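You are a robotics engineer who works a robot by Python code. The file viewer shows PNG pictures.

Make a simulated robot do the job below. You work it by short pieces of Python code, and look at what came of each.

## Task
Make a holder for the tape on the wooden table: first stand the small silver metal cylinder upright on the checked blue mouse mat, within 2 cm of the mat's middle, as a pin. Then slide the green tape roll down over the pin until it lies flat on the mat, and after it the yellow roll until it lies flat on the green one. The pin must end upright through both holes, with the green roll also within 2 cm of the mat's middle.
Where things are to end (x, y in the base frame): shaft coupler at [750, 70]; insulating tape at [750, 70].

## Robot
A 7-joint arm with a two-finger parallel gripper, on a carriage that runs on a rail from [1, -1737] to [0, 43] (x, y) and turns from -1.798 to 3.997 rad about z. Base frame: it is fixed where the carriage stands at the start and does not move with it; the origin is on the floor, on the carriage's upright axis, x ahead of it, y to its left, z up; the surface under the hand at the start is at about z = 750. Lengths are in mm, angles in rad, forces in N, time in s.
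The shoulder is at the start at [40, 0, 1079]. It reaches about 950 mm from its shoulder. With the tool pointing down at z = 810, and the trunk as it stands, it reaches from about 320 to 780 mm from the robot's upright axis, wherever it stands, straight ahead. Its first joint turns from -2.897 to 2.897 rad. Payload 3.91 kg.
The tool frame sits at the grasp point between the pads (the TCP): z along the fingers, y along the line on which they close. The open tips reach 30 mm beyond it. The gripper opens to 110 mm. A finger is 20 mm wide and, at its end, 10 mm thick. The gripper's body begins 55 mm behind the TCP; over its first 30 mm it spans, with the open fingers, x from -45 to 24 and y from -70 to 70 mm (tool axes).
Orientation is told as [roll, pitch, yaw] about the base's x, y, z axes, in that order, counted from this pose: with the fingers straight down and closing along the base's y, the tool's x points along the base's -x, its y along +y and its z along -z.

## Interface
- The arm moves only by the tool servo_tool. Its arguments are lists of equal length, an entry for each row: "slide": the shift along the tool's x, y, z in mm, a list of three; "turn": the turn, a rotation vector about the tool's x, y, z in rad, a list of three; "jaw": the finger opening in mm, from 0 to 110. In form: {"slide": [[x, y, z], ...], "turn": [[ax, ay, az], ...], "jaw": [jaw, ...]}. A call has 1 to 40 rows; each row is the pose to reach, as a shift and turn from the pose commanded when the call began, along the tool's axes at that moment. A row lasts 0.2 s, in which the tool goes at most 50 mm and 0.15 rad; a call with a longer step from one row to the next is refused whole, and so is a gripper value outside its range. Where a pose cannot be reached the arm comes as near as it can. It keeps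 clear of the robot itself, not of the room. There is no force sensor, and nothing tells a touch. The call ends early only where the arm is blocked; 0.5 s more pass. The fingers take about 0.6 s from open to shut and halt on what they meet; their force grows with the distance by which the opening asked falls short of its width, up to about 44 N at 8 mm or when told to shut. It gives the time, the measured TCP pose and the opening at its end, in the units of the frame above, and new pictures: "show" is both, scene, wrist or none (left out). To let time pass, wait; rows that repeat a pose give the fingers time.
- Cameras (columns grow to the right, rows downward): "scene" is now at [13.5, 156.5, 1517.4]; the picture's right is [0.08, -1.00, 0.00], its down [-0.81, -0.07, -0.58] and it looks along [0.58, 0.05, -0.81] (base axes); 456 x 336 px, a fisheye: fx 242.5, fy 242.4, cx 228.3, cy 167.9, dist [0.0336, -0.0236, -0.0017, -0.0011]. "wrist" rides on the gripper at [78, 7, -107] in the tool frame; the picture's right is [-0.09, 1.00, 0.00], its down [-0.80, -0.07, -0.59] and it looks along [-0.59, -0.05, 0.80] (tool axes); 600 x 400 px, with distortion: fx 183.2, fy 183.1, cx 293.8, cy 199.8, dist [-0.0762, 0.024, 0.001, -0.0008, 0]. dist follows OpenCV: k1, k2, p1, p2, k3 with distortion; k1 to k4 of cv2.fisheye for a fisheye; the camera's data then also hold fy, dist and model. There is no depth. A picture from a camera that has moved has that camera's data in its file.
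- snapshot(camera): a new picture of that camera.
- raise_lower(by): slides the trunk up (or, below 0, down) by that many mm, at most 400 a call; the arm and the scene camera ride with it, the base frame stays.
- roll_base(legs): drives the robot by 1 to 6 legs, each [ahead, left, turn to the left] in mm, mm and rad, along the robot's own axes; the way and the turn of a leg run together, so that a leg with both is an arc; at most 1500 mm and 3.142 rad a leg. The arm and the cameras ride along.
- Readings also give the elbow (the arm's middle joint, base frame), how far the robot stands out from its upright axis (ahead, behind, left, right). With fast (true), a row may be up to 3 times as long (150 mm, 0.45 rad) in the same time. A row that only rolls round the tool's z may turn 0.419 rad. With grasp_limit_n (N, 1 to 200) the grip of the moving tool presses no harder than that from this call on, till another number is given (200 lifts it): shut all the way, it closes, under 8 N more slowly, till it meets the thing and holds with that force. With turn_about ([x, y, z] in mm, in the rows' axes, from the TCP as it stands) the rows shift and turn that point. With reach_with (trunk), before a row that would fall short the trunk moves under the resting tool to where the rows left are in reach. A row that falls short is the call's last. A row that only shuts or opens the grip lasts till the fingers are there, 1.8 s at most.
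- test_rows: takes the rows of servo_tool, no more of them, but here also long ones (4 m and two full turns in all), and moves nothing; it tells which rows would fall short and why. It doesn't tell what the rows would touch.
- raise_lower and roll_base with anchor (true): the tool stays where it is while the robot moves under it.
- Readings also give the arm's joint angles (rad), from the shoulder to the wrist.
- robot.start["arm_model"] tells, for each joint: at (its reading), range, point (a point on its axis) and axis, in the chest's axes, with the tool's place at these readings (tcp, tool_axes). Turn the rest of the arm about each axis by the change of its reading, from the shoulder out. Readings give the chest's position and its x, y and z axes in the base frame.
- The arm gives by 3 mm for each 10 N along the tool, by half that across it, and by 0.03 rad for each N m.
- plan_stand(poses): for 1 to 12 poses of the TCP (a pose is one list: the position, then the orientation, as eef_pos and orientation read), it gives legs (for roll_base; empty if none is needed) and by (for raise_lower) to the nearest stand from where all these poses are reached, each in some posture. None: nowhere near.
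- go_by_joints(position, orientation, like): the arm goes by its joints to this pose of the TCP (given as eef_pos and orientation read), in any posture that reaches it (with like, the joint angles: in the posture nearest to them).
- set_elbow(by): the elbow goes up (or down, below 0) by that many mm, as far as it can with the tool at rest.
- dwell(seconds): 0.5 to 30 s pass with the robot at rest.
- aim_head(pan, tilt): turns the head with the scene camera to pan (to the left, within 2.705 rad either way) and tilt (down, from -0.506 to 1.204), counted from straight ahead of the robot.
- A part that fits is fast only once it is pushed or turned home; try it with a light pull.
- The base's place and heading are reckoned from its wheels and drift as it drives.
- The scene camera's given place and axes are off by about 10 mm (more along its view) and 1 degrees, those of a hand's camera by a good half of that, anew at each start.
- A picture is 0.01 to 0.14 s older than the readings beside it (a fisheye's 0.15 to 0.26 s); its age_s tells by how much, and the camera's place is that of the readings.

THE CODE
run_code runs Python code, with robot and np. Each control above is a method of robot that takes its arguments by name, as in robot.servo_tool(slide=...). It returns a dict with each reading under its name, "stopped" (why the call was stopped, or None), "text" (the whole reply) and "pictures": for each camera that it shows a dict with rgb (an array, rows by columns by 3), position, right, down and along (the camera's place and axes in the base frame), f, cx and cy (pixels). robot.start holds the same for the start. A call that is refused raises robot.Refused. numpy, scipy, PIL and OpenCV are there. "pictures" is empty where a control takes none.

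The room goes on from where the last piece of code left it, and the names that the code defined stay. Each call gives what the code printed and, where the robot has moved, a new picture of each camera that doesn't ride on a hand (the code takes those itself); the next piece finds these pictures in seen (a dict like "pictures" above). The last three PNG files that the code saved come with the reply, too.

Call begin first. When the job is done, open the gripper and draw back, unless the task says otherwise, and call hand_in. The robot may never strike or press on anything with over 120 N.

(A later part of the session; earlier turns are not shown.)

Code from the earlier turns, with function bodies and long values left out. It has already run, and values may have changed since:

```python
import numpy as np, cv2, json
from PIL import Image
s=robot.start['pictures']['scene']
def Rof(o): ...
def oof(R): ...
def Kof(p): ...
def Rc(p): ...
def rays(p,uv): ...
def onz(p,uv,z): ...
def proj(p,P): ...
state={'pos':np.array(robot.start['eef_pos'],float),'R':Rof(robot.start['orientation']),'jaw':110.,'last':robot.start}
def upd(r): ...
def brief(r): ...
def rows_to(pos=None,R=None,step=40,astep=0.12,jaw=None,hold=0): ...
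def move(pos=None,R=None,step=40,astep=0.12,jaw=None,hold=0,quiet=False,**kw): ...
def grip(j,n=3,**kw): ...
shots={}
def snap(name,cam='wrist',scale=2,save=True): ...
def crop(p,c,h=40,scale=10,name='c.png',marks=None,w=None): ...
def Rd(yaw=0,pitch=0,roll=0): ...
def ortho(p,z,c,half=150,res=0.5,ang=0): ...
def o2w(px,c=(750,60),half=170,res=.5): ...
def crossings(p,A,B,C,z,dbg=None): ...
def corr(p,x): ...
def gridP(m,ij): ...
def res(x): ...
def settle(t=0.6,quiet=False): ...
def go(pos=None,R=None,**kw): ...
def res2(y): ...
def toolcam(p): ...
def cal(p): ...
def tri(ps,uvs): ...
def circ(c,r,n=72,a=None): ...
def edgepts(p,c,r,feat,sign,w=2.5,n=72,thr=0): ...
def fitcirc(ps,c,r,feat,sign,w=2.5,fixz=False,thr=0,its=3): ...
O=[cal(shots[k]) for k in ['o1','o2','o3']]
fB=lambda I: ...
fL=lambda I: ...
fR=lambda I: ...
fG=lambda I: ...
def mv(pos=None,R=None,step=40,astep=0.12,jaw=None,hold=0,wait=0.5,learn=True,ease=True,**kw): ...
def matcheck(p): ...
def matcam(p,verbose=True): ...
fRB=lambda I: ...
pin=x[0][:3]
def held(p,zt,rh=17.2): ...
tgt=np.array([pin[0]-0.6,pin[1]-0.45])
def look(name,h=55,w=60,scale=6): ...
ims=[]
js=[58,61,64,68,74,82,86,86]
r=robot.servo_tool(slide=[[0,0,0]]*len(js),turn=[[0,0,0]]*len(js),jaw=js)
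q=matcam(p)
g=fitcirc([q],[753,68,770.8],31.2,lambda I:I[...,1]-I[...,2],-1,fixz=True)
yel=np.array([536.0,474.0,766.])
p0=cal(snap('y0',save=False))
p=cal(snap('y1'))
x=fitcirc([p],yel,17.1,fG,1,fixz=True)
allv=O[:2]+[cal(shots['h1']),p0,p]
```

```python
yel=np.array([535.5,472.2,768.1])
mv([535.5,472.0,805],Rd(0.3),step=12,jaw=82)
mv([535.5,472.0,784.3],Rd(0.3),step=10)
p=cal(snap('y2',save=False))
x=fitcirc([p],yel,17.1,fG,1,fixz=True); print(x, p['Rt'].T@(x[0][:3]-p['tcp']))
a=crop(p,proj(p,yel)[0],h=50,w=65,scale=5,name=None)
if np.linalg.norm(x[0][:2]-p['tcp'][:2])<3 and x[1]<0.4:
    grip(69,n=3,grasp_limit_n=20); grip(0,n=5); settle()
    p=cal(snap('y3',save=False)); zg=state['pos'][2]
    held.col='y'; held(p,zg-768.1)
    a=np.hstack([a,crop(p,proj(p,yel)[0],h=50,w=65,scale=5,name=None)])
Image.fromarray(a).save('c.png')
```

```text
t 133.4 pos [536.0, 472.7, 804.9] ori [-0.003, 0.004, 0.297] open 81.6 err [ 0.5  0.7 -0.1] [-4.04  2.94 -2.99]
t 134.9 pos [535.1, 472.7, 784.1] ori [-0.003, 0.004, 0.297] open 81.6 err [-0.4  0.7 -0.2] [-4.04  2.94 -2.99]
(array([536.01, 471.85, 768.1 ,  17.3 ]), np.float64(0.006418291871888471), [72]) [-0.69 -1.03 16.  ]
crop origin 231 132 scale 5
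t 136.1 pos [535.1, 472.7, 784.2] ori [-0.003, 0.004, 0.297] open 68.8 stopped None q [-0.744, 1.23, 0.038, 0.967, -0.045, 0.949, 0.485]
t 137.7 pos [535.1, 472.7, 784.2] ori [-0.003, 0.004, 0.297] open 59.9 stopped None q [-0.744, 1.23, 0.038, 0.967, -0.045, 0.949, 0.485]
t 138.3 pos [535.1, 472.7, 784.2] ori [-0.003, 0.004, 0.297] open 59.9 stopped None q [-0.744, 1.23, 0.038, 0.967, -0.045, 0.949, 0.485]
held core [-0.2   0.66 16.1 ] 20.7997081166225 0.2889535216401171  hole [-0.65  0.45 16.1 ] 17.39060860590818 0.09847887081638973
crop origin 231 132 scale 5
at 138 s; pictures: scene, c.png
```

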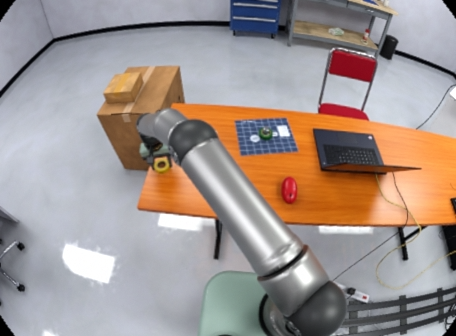

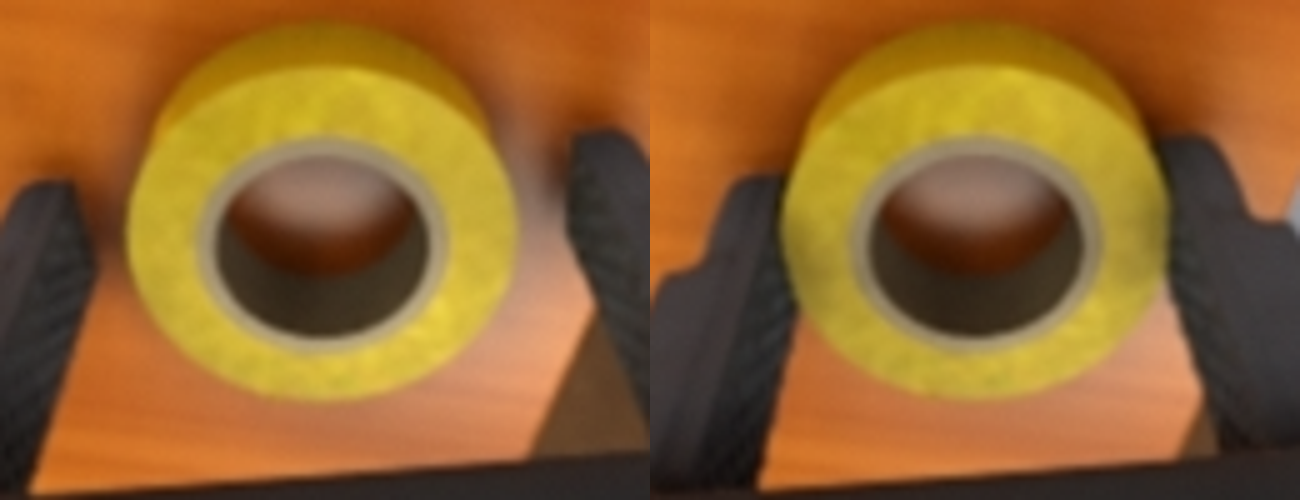

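```python
mv([535.5,472.0,865],Rd(0.3),step=20)
mv([753,150,865],Rd(0.0),step=35)
p=cal(snap('y4')); q=matcam(p)
print('pin',fitcirc([q],pin,12.4,fRB,-1,fixz=True))
print('green',fitcirc([q],[753,68,770.8],31.2,lambda I:I[...,1]-I[...,2],-1,fixz=True))
held(p,16.1);
```

```text
t 140.5 pos [535.4, 472.6, 866.0] ori [-0.003, 0.004, 0.297] open 59.9 err [-0.1  0.6  1. ] [-4.04  2.94 -2.99]
t 145.1 pos [753.3, 148.8, 864.6] ori [-0.004, -0.003, 0.005] open 59.9 err [ 0.3 -1.2 -0.4] [-3.99 -3.01  4.99]
n 17 tcp by mat [753.4  149.87 864.74] ori [-0.005, -0.003, 0.002] read [753.3 148.8 864.6]
pin (array([752.81,  68.46, 796.85,  12.48]), np.float64(0.20094198925902962), [71])
green (array([753.51,  67.34, 770.8 ,  31.36]), np.float64(0.40900465470335945), [72])
held core [-0.61  0.59 16.1 ] 21.047736118826247 0.2123070538936318  hole [-0.75  0.42 16.1 ] 17.407125087454325 0.10064256453902942
at 145 s; pictures: scene, y4.png
```

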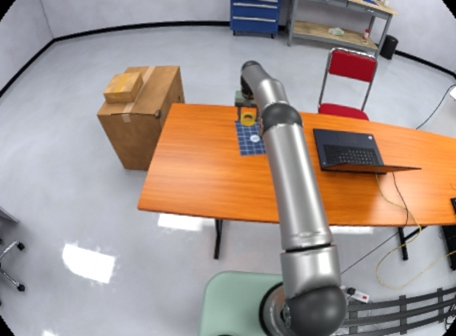

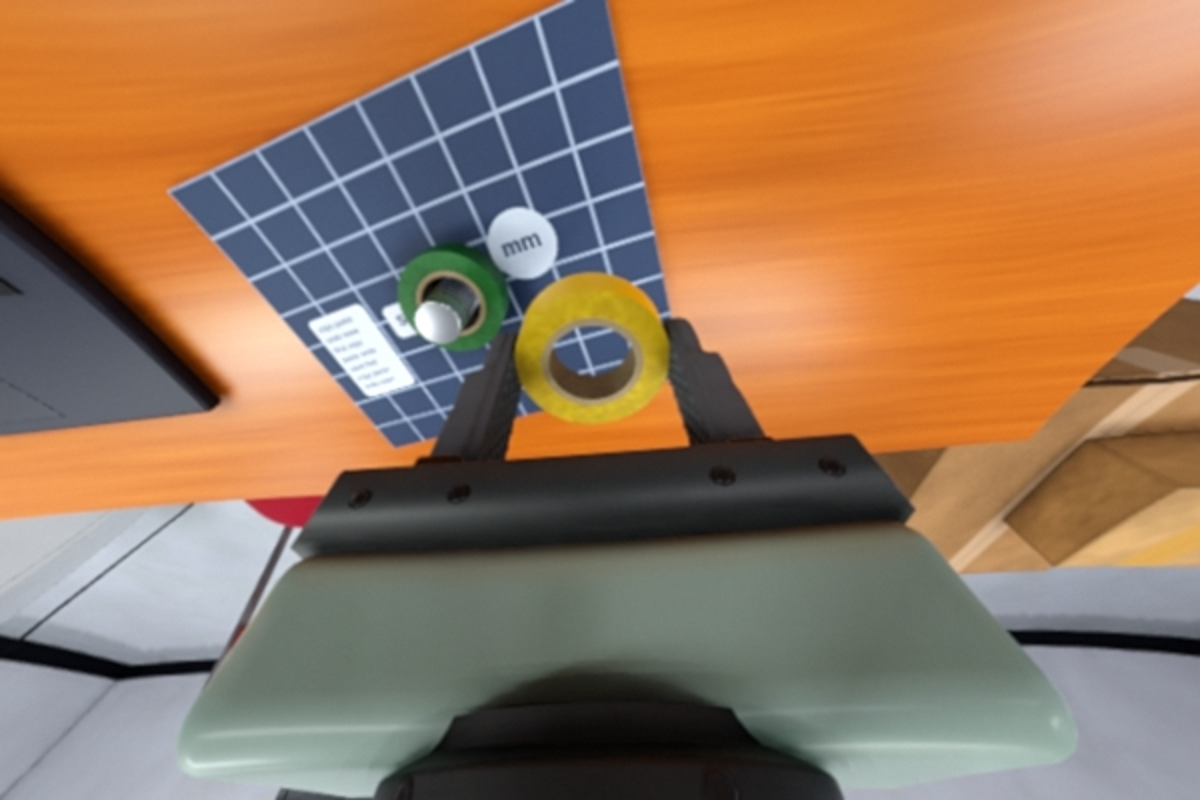

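```python
hc=np.array([-0.6,0.45,16.1])
mv([*tgt,862],Rd(0.0),step=25)
mv([*tgt,839],Rd(0.0),step=10)
e,a,q=look('y5'); Image.fromarray(a).save('c.png')
```

```text
t 147.1 pos [753.2, 66.9, 862.3] ori [-0.004, -0.003, 0.005] open 59.9 err [ 0.92 -0.86  0.3 ] [-3.99 -3.01  4.99]
t 148.6 pos [754.5, 66.5, 838.9] ori [-0.004, -0.003, 0.005] open 59.9 err [ 2.22 -1.26 -0.1 ] [-3.99 -3.01  4.99]
n 19 tcp by mat [754.95  67.64 838.24] ori [-0.004, -0.003, 0.002] read [754.5  66.5 838.9]
hole - pin [ 2.74 -0.22]
crop origin 235 120 scale 6
at 149 s; pictures: scene, c.png
```

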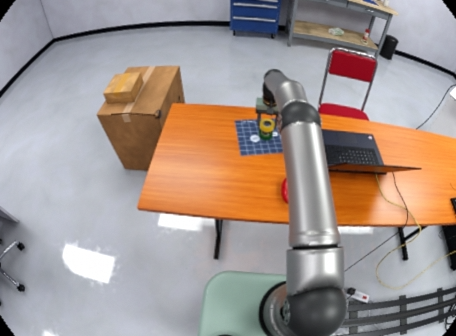

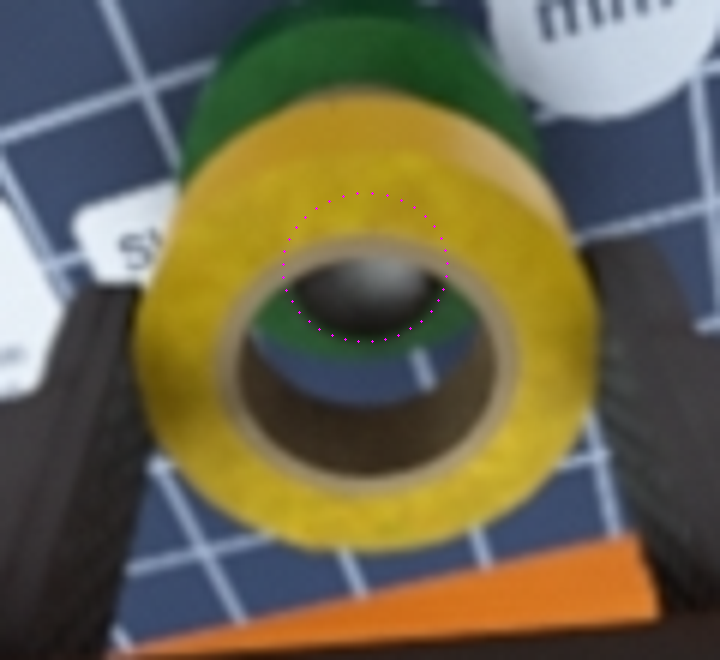

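```python
t2=tgt-np.array([1.6,0])
mv([*t2,837],Rd(0.0),step=4,learn=False)
e,a,q=look('y6',h=50,w=45,scale=4); ims=[a]
for z in [827,816,810]:
    if np.linalg.norm(e)>2.3: print('stop'); break
    t2=t2-0.4*e
    mv([*t2,z],Rd(0.0),step=5,learn=False)
    e,a,q=look('y6_%d'%z,h=50,w=45,scale=4); ims.append(a)
Image.fromarray(np.hstack(ims)).save('c.png')
```

```text
t 149.8 pos [750.2, 68.0, 837.4] ori [-0.004, -0.003, 0.005] open 59.9 err [-0.48  0.24  0.4 ] [-3.99 -3.01  4.99]
n 19 tcp by mat [750.99  68.31 837.  ] ori [-0.004, -0.003, 0.002] read [750.2  68.  837.4]
hole - pin [-1.22  0.45]
crop origin 250 125 scale 4
t 151.4 pos [751.5, 67.9, 827.3] ori [-0.004, -0.003, 0.005] open 59.9 err [0.33 0.32 0.3 ] [-3.99 -3.01  4.99]
n 19 tcp by mat [752.68  68.38 827.06] ori [-0.004, -0.003, 0.002] read [751.5  67.9 827.3]
hole - pin [0.48 0.52]
crop origin 250 125 scale 4
t 153.1 pos [752.0, 66.6, 817.1] ori [-0.004, -0.003, 0.005] open 59.9 err [ 1.02 -0.77  1.1 ] [-3.99 -3.01  4.99]
n 19 tcp by mat [752.    66.9  816.53] ori [-0.004, -0.003, 0.002] read [752.   66.6 817.1]
hole - pin [-0.21 -0.97]
crop origin 250 125 scale 4
t 154.3 pos [751.7, 69.1, 810.3] ori [-0.004, -0.003, 0.005] open 59.9 err [0.64 1.35 0.3 ] [-3.99 -3.01  4.99]
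n 18 tcp by mat [751.86  68.48 809.92] ori [-0.005, -0.003, 0.002] read [751.7  69.1 810.3]
hole - pin [-0.35  0.6 ]
crop origin 250 125 scale 4
at 154 s; pictures: scene, c.png
```

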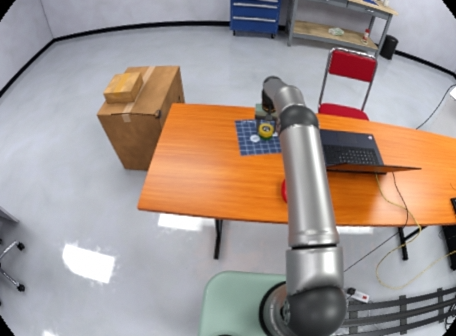

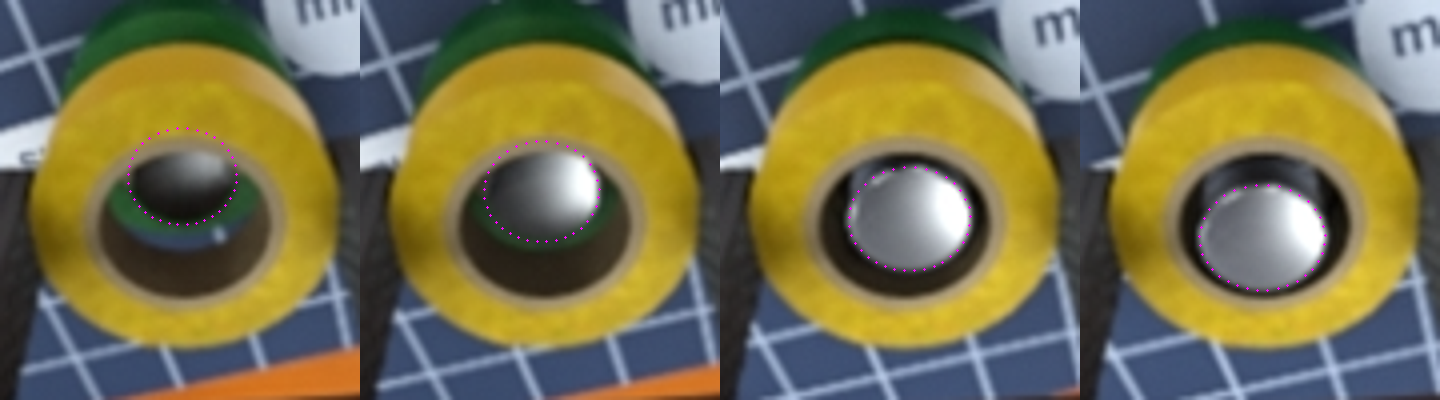

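```python
ims=[]
for z in [807,805,803.8]:
    mv([*t2,z],Rd(0.0),step=3,learn=False)
    e,a,q=look('y7_%d'%z,h=50,w=45,scale=5); ims.append(a)
Image.fromarray(np.hstack(ims)).save('c.png')
```

```text
t 155.5 pos [751.4, 67.7, 806.9] ori [-0.004, -0.003, 0.005] open 59.9 err [ 0.34 -0.05 -0.1 ] [-3.99 -3.01  4.99]
n 17 tcp by mat [751.95  68.47 806.56] ori [-0.004, -0.002, 0.002] read [751.4  67.7 806.9]
hole - pin [-0.28  0.6 ]
crop origin 250 125 scale 5
t 156.7 pos [751.4, 66.9, 806.0] ori [-0.002, -0.002, 0.003] open 59.9 err [ 0.34 -0.85  1.  ] [-2. -2.  3.]
n 17 tcp by mat [752.    67.54 805.73] ori [-0.003, -0.001, 0.002] read [751.4  66.9 806. ]
hole - pin [-0.26 -0.29]
crop origin 250 125 scale 5
t 157.6 pos [750.4, 66.5, 806.3] ori [-0.004, -0.002, 0.003] open 59.9 err [-0.66 -1.25  2.5 ] [-4.   -2.01  3.  ]
n 17 tcp by mat [751.22  67.45 805.69] ori [-0.003, -0.001, 0.002] read [750.4  66.5 806.3]
hole - pin [-1.04 -0.39]
crop origin 250 125 scale 5
at 158 s; pictures: scene, c.png
```

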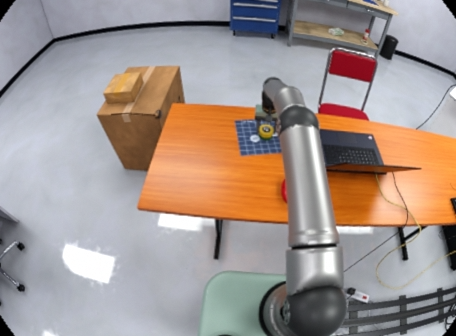

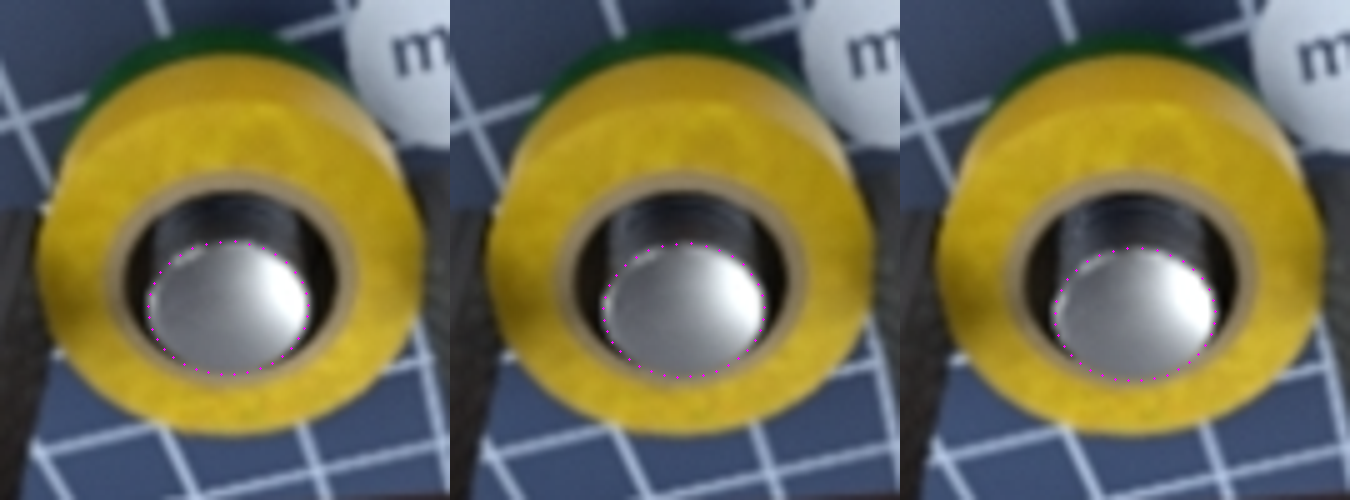

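```python
mv([*t2,805],Rd(0.0),step=4,learn=False)
js=[58,61,64,68,74,82,90,90]
r=robot.servo_tool(slide=[[0,0,0]]*len(js),turn=[[0,0,0]]*len(js),jaw=js); state['jaw']=90; upd(r); brief(r)
settle()
mv([*t2,865],Rd(0.0),step=15)
f1=matcam(cal(snap('f1',save=False)))
mv([670,70,850],Rd(0.0,-0.45),jaw=110)
f2=cal(snap('f2'))
F=[f1,f2]
print('pin',fitcirc([f1],pin,12.4,fRB,-1,fixz=True))
print('yellow',fitcirc([f1],[752.5,68,789.3],31.4,lambda I:I[...,0]-I[...,2],-1,fixz=True))
mk=lambda q:np.r_[proj(q,circ(pin,12.5,24)),proj(q,circ([752.3,67.7,789.3],31.3,36)),proj(q,circ([753.3,67.6,770.8],31.3,36,a=np.linspace(2,4.3,12))),proj(q,circ([753.3,67.6,752.3],31.3,36,a=np.linspace(2,4.3,12)))]
Image.fromarray(np.hstack([crop(q,proj(q,pin-[0,0,15])[0],h=45,w=45,scale=7,name=None,marks=mk(q)) for q in F])).save('c.png')
```

```text
t 158.6 pos [750.6, 67.1, 806.0] ori [-0.004, -0.002, 0.003] open 59.9 err [-0.46 -0.65  1.  ] [-4.   -2.01  3.  ]
t 161.0 pos [749.2, 67.1, 806.5] ori [-0.002, 0.0, 0.003] open 90.1 stopped None q [-0.098, 1.304, -0.007, 0.747, 0.005, 1.093, 0.091]
t 161.6 pos [749.2, 67.1, 806.5] ori [-0.002, 0.0, 0.003] open 90.1 stopped None q [-0.098, 1.304, -0.007, 0.747, 0.005, 1.093, 0.091]
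t 163.8 pos [749.7, 67.2, 865.5] ori [-0.002, 0.0, 0.003] open 90.1 err [-1.36 -0.55  0.5 ] [-2. -0.  3.]
n 22 tcp by mat [750.38  67.35 865.97] ori [-0.002, 0.001, 0.002] read [749.7  67.2 865.5]
t 165.9 pos [669.1, 69.1, 851.2] ori [0.008, -0.448, -0.001] open 109.8 err [-0.9 -0.9  1.2] [7.21 2.   2.47]
pin (array([752.71,  67.98, 796.85,  12.54]), np.float64(0.11244240162629193), [51])
yellow (array([750.96,  67.86, 789.3 ,  31.47]), np.float64(0.1137940672076887), [72])
crop origin 250 106 scale 7
crop origin 251 132 scale 7
at 166 s; pictures: scene, f2.png, c.png
```

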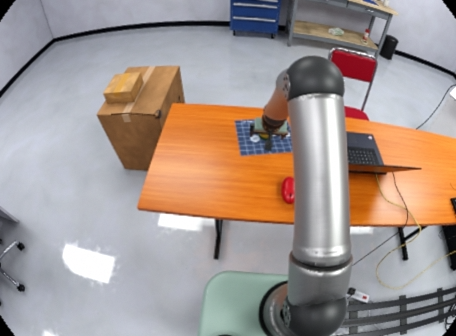

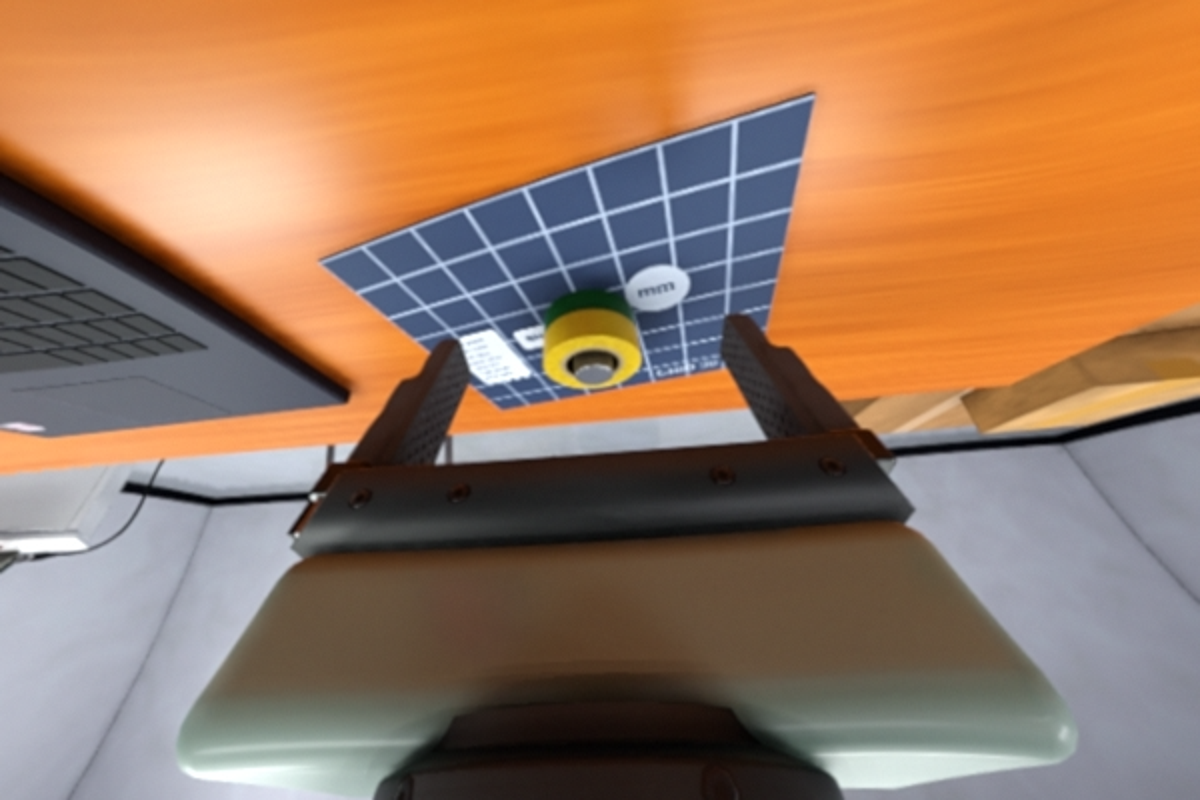

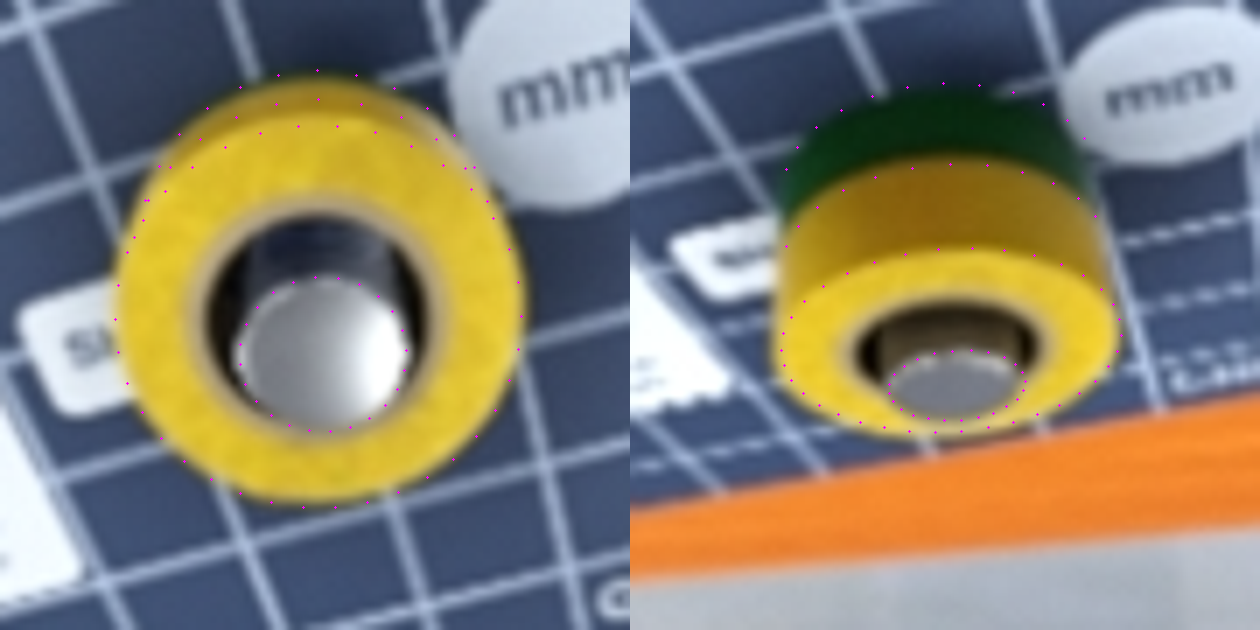

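```python
mv([620,120,960],Rd(0.0,-0.1))
mv([520,330,1000],Rd(0.0))
robot.dwell(seconds=2)
snap('end_w')
sc=robot.snapshot(camera='scene')['pictures']['scene']
Image.fromarray(np.vstack([np.array(Image.fromarray(i['rgb']).crop((130,90,430,230)).resize((1200,560),Image.BICUBIC)) for i in (s,sc)])).save('c.png')
```

```text
t 168.0 pos [620.0, 118.9, 958.7] ori [-0.002, -0.1, 0.002] open 109.8 err [ 0.  -1.1 -1.3] [-1.99 -0.    1.8 ]
t 171.1 pos [521.3, 330.2, 999.7] ori [-0.001, 0.0, -0.001] open 109.8 err [ 1.3  0.2 -0.3] [-1.  0. -1.]
at 173 s; pictures: scene, end_w.png, c.png
```

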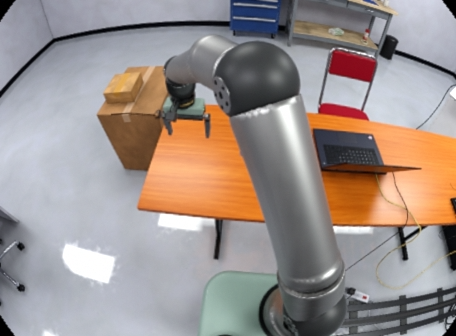

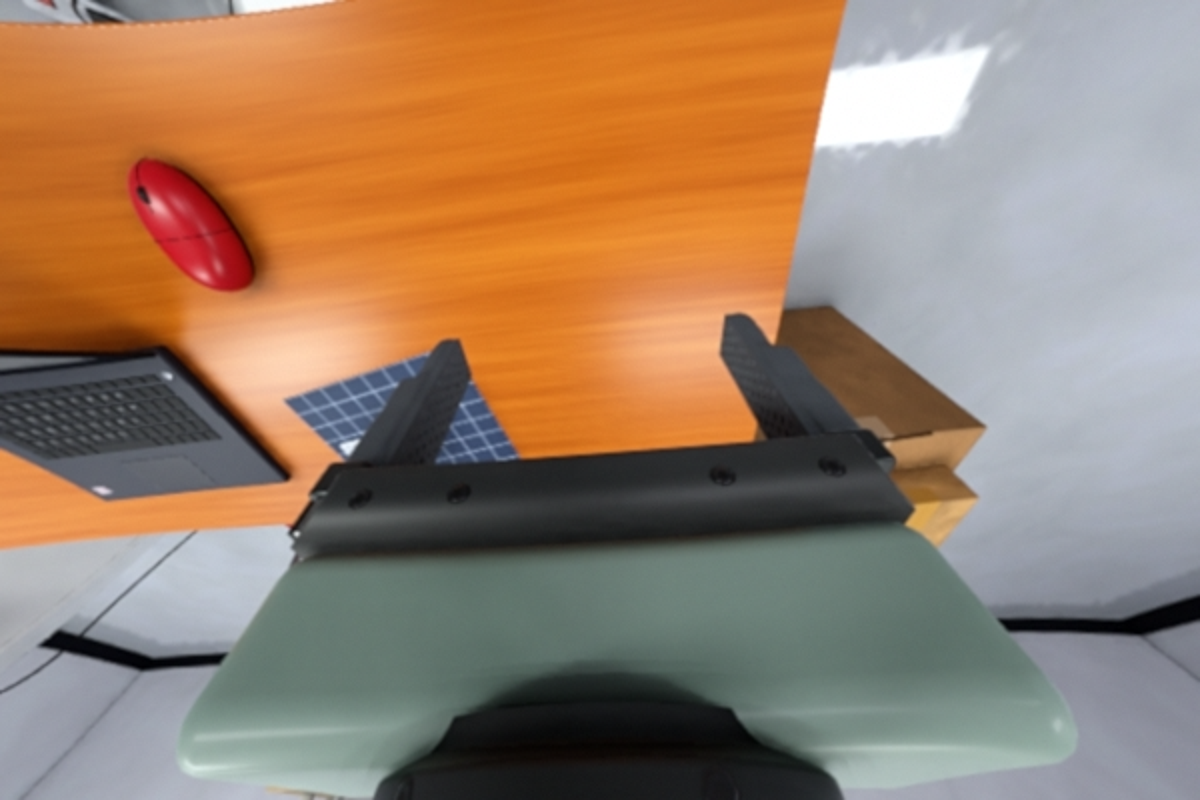

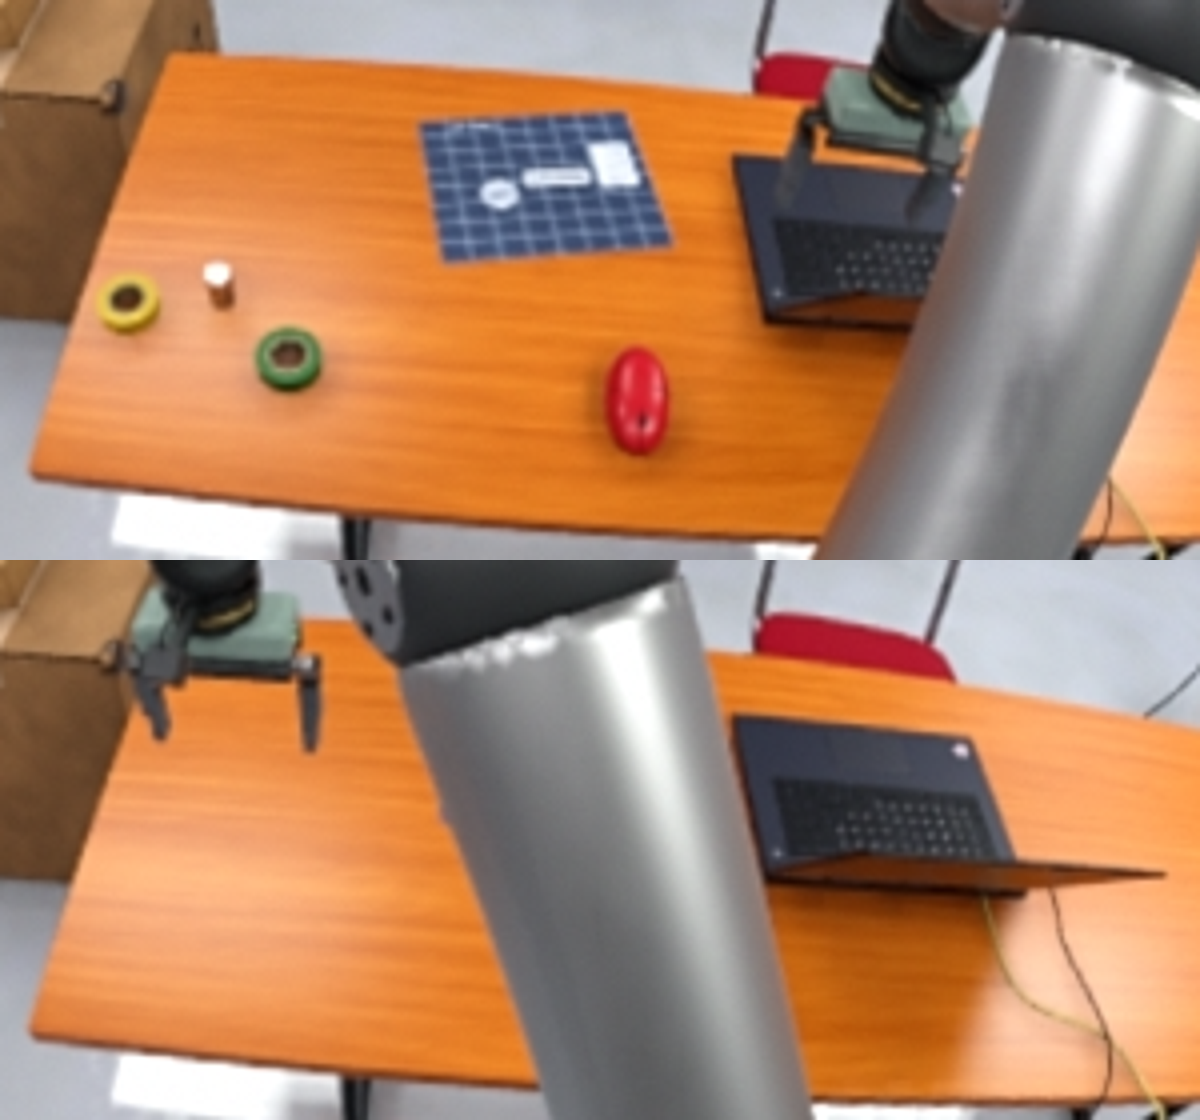

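```python
mv([610,30,1020],Rd(0.0,-0.15))
p=cal(snap('end_w'))
crop(p,proj(p,pin-[0,0,15])[0],h=35,w=45,scale=8,marks=proj(p,circ(pin,12.5,24)));
```

```text
t 176.6 pos [610.9, 32.2, 1020.4] ori [0.003, -0.147, 0.003] open 109.8 err [0.9 2.2 0.4] [2.96 3.   3.44]
crop origin 269 127 scale 8
at 177 s; pictures: scene, end_w.png, c.png
```

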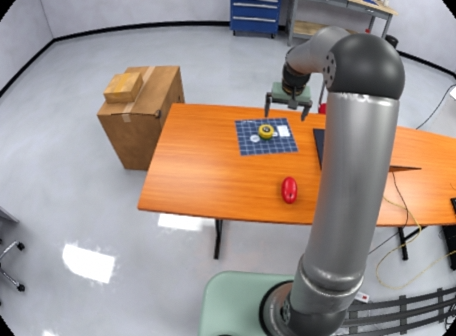

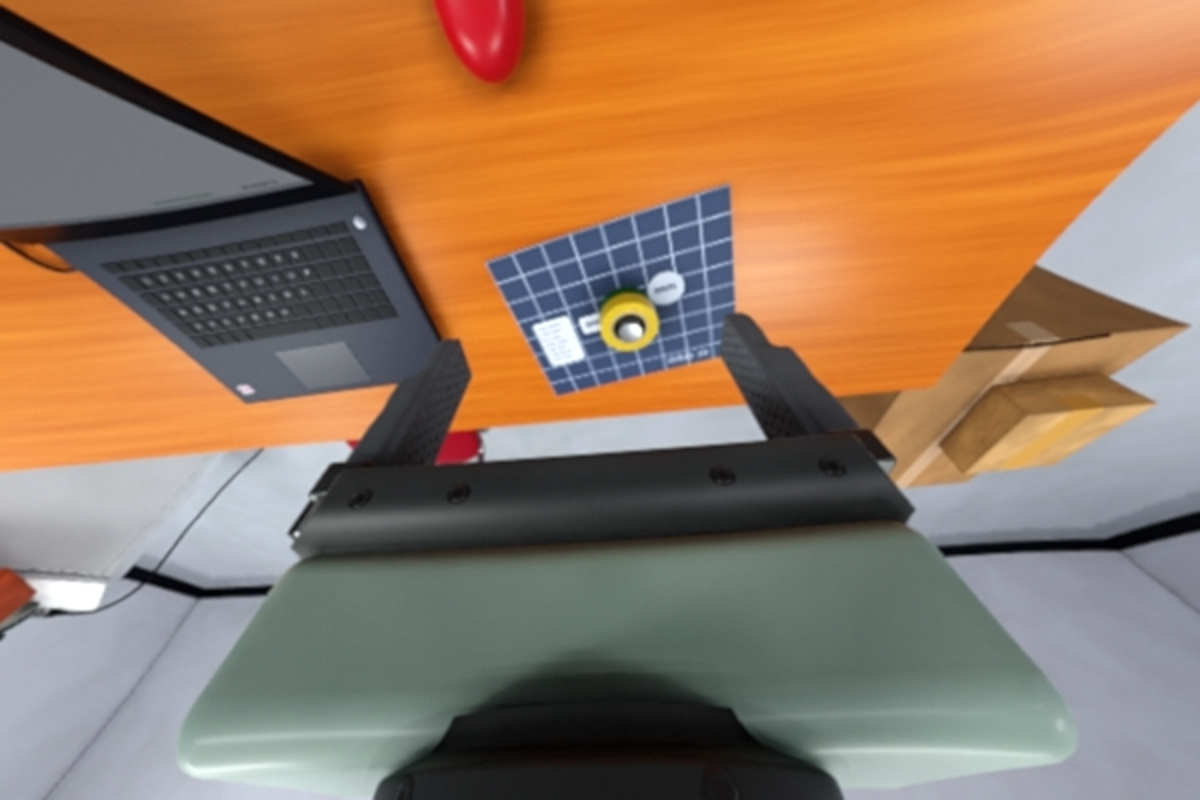

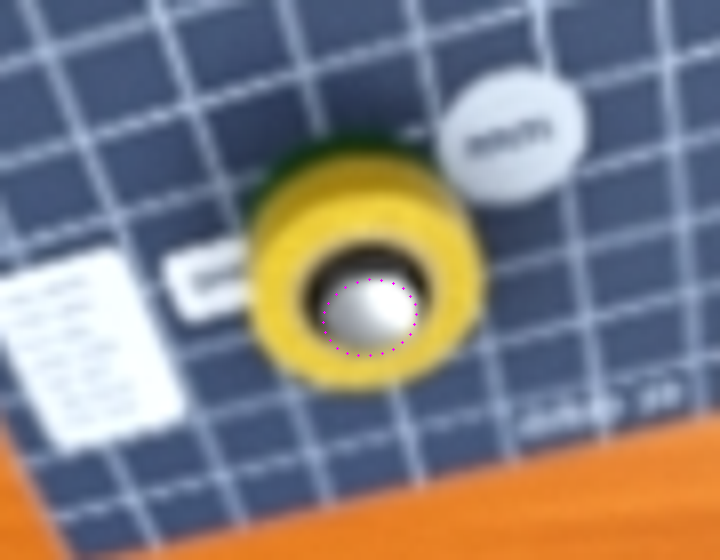

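Request:
hand_in()

```text
Handed in.
```

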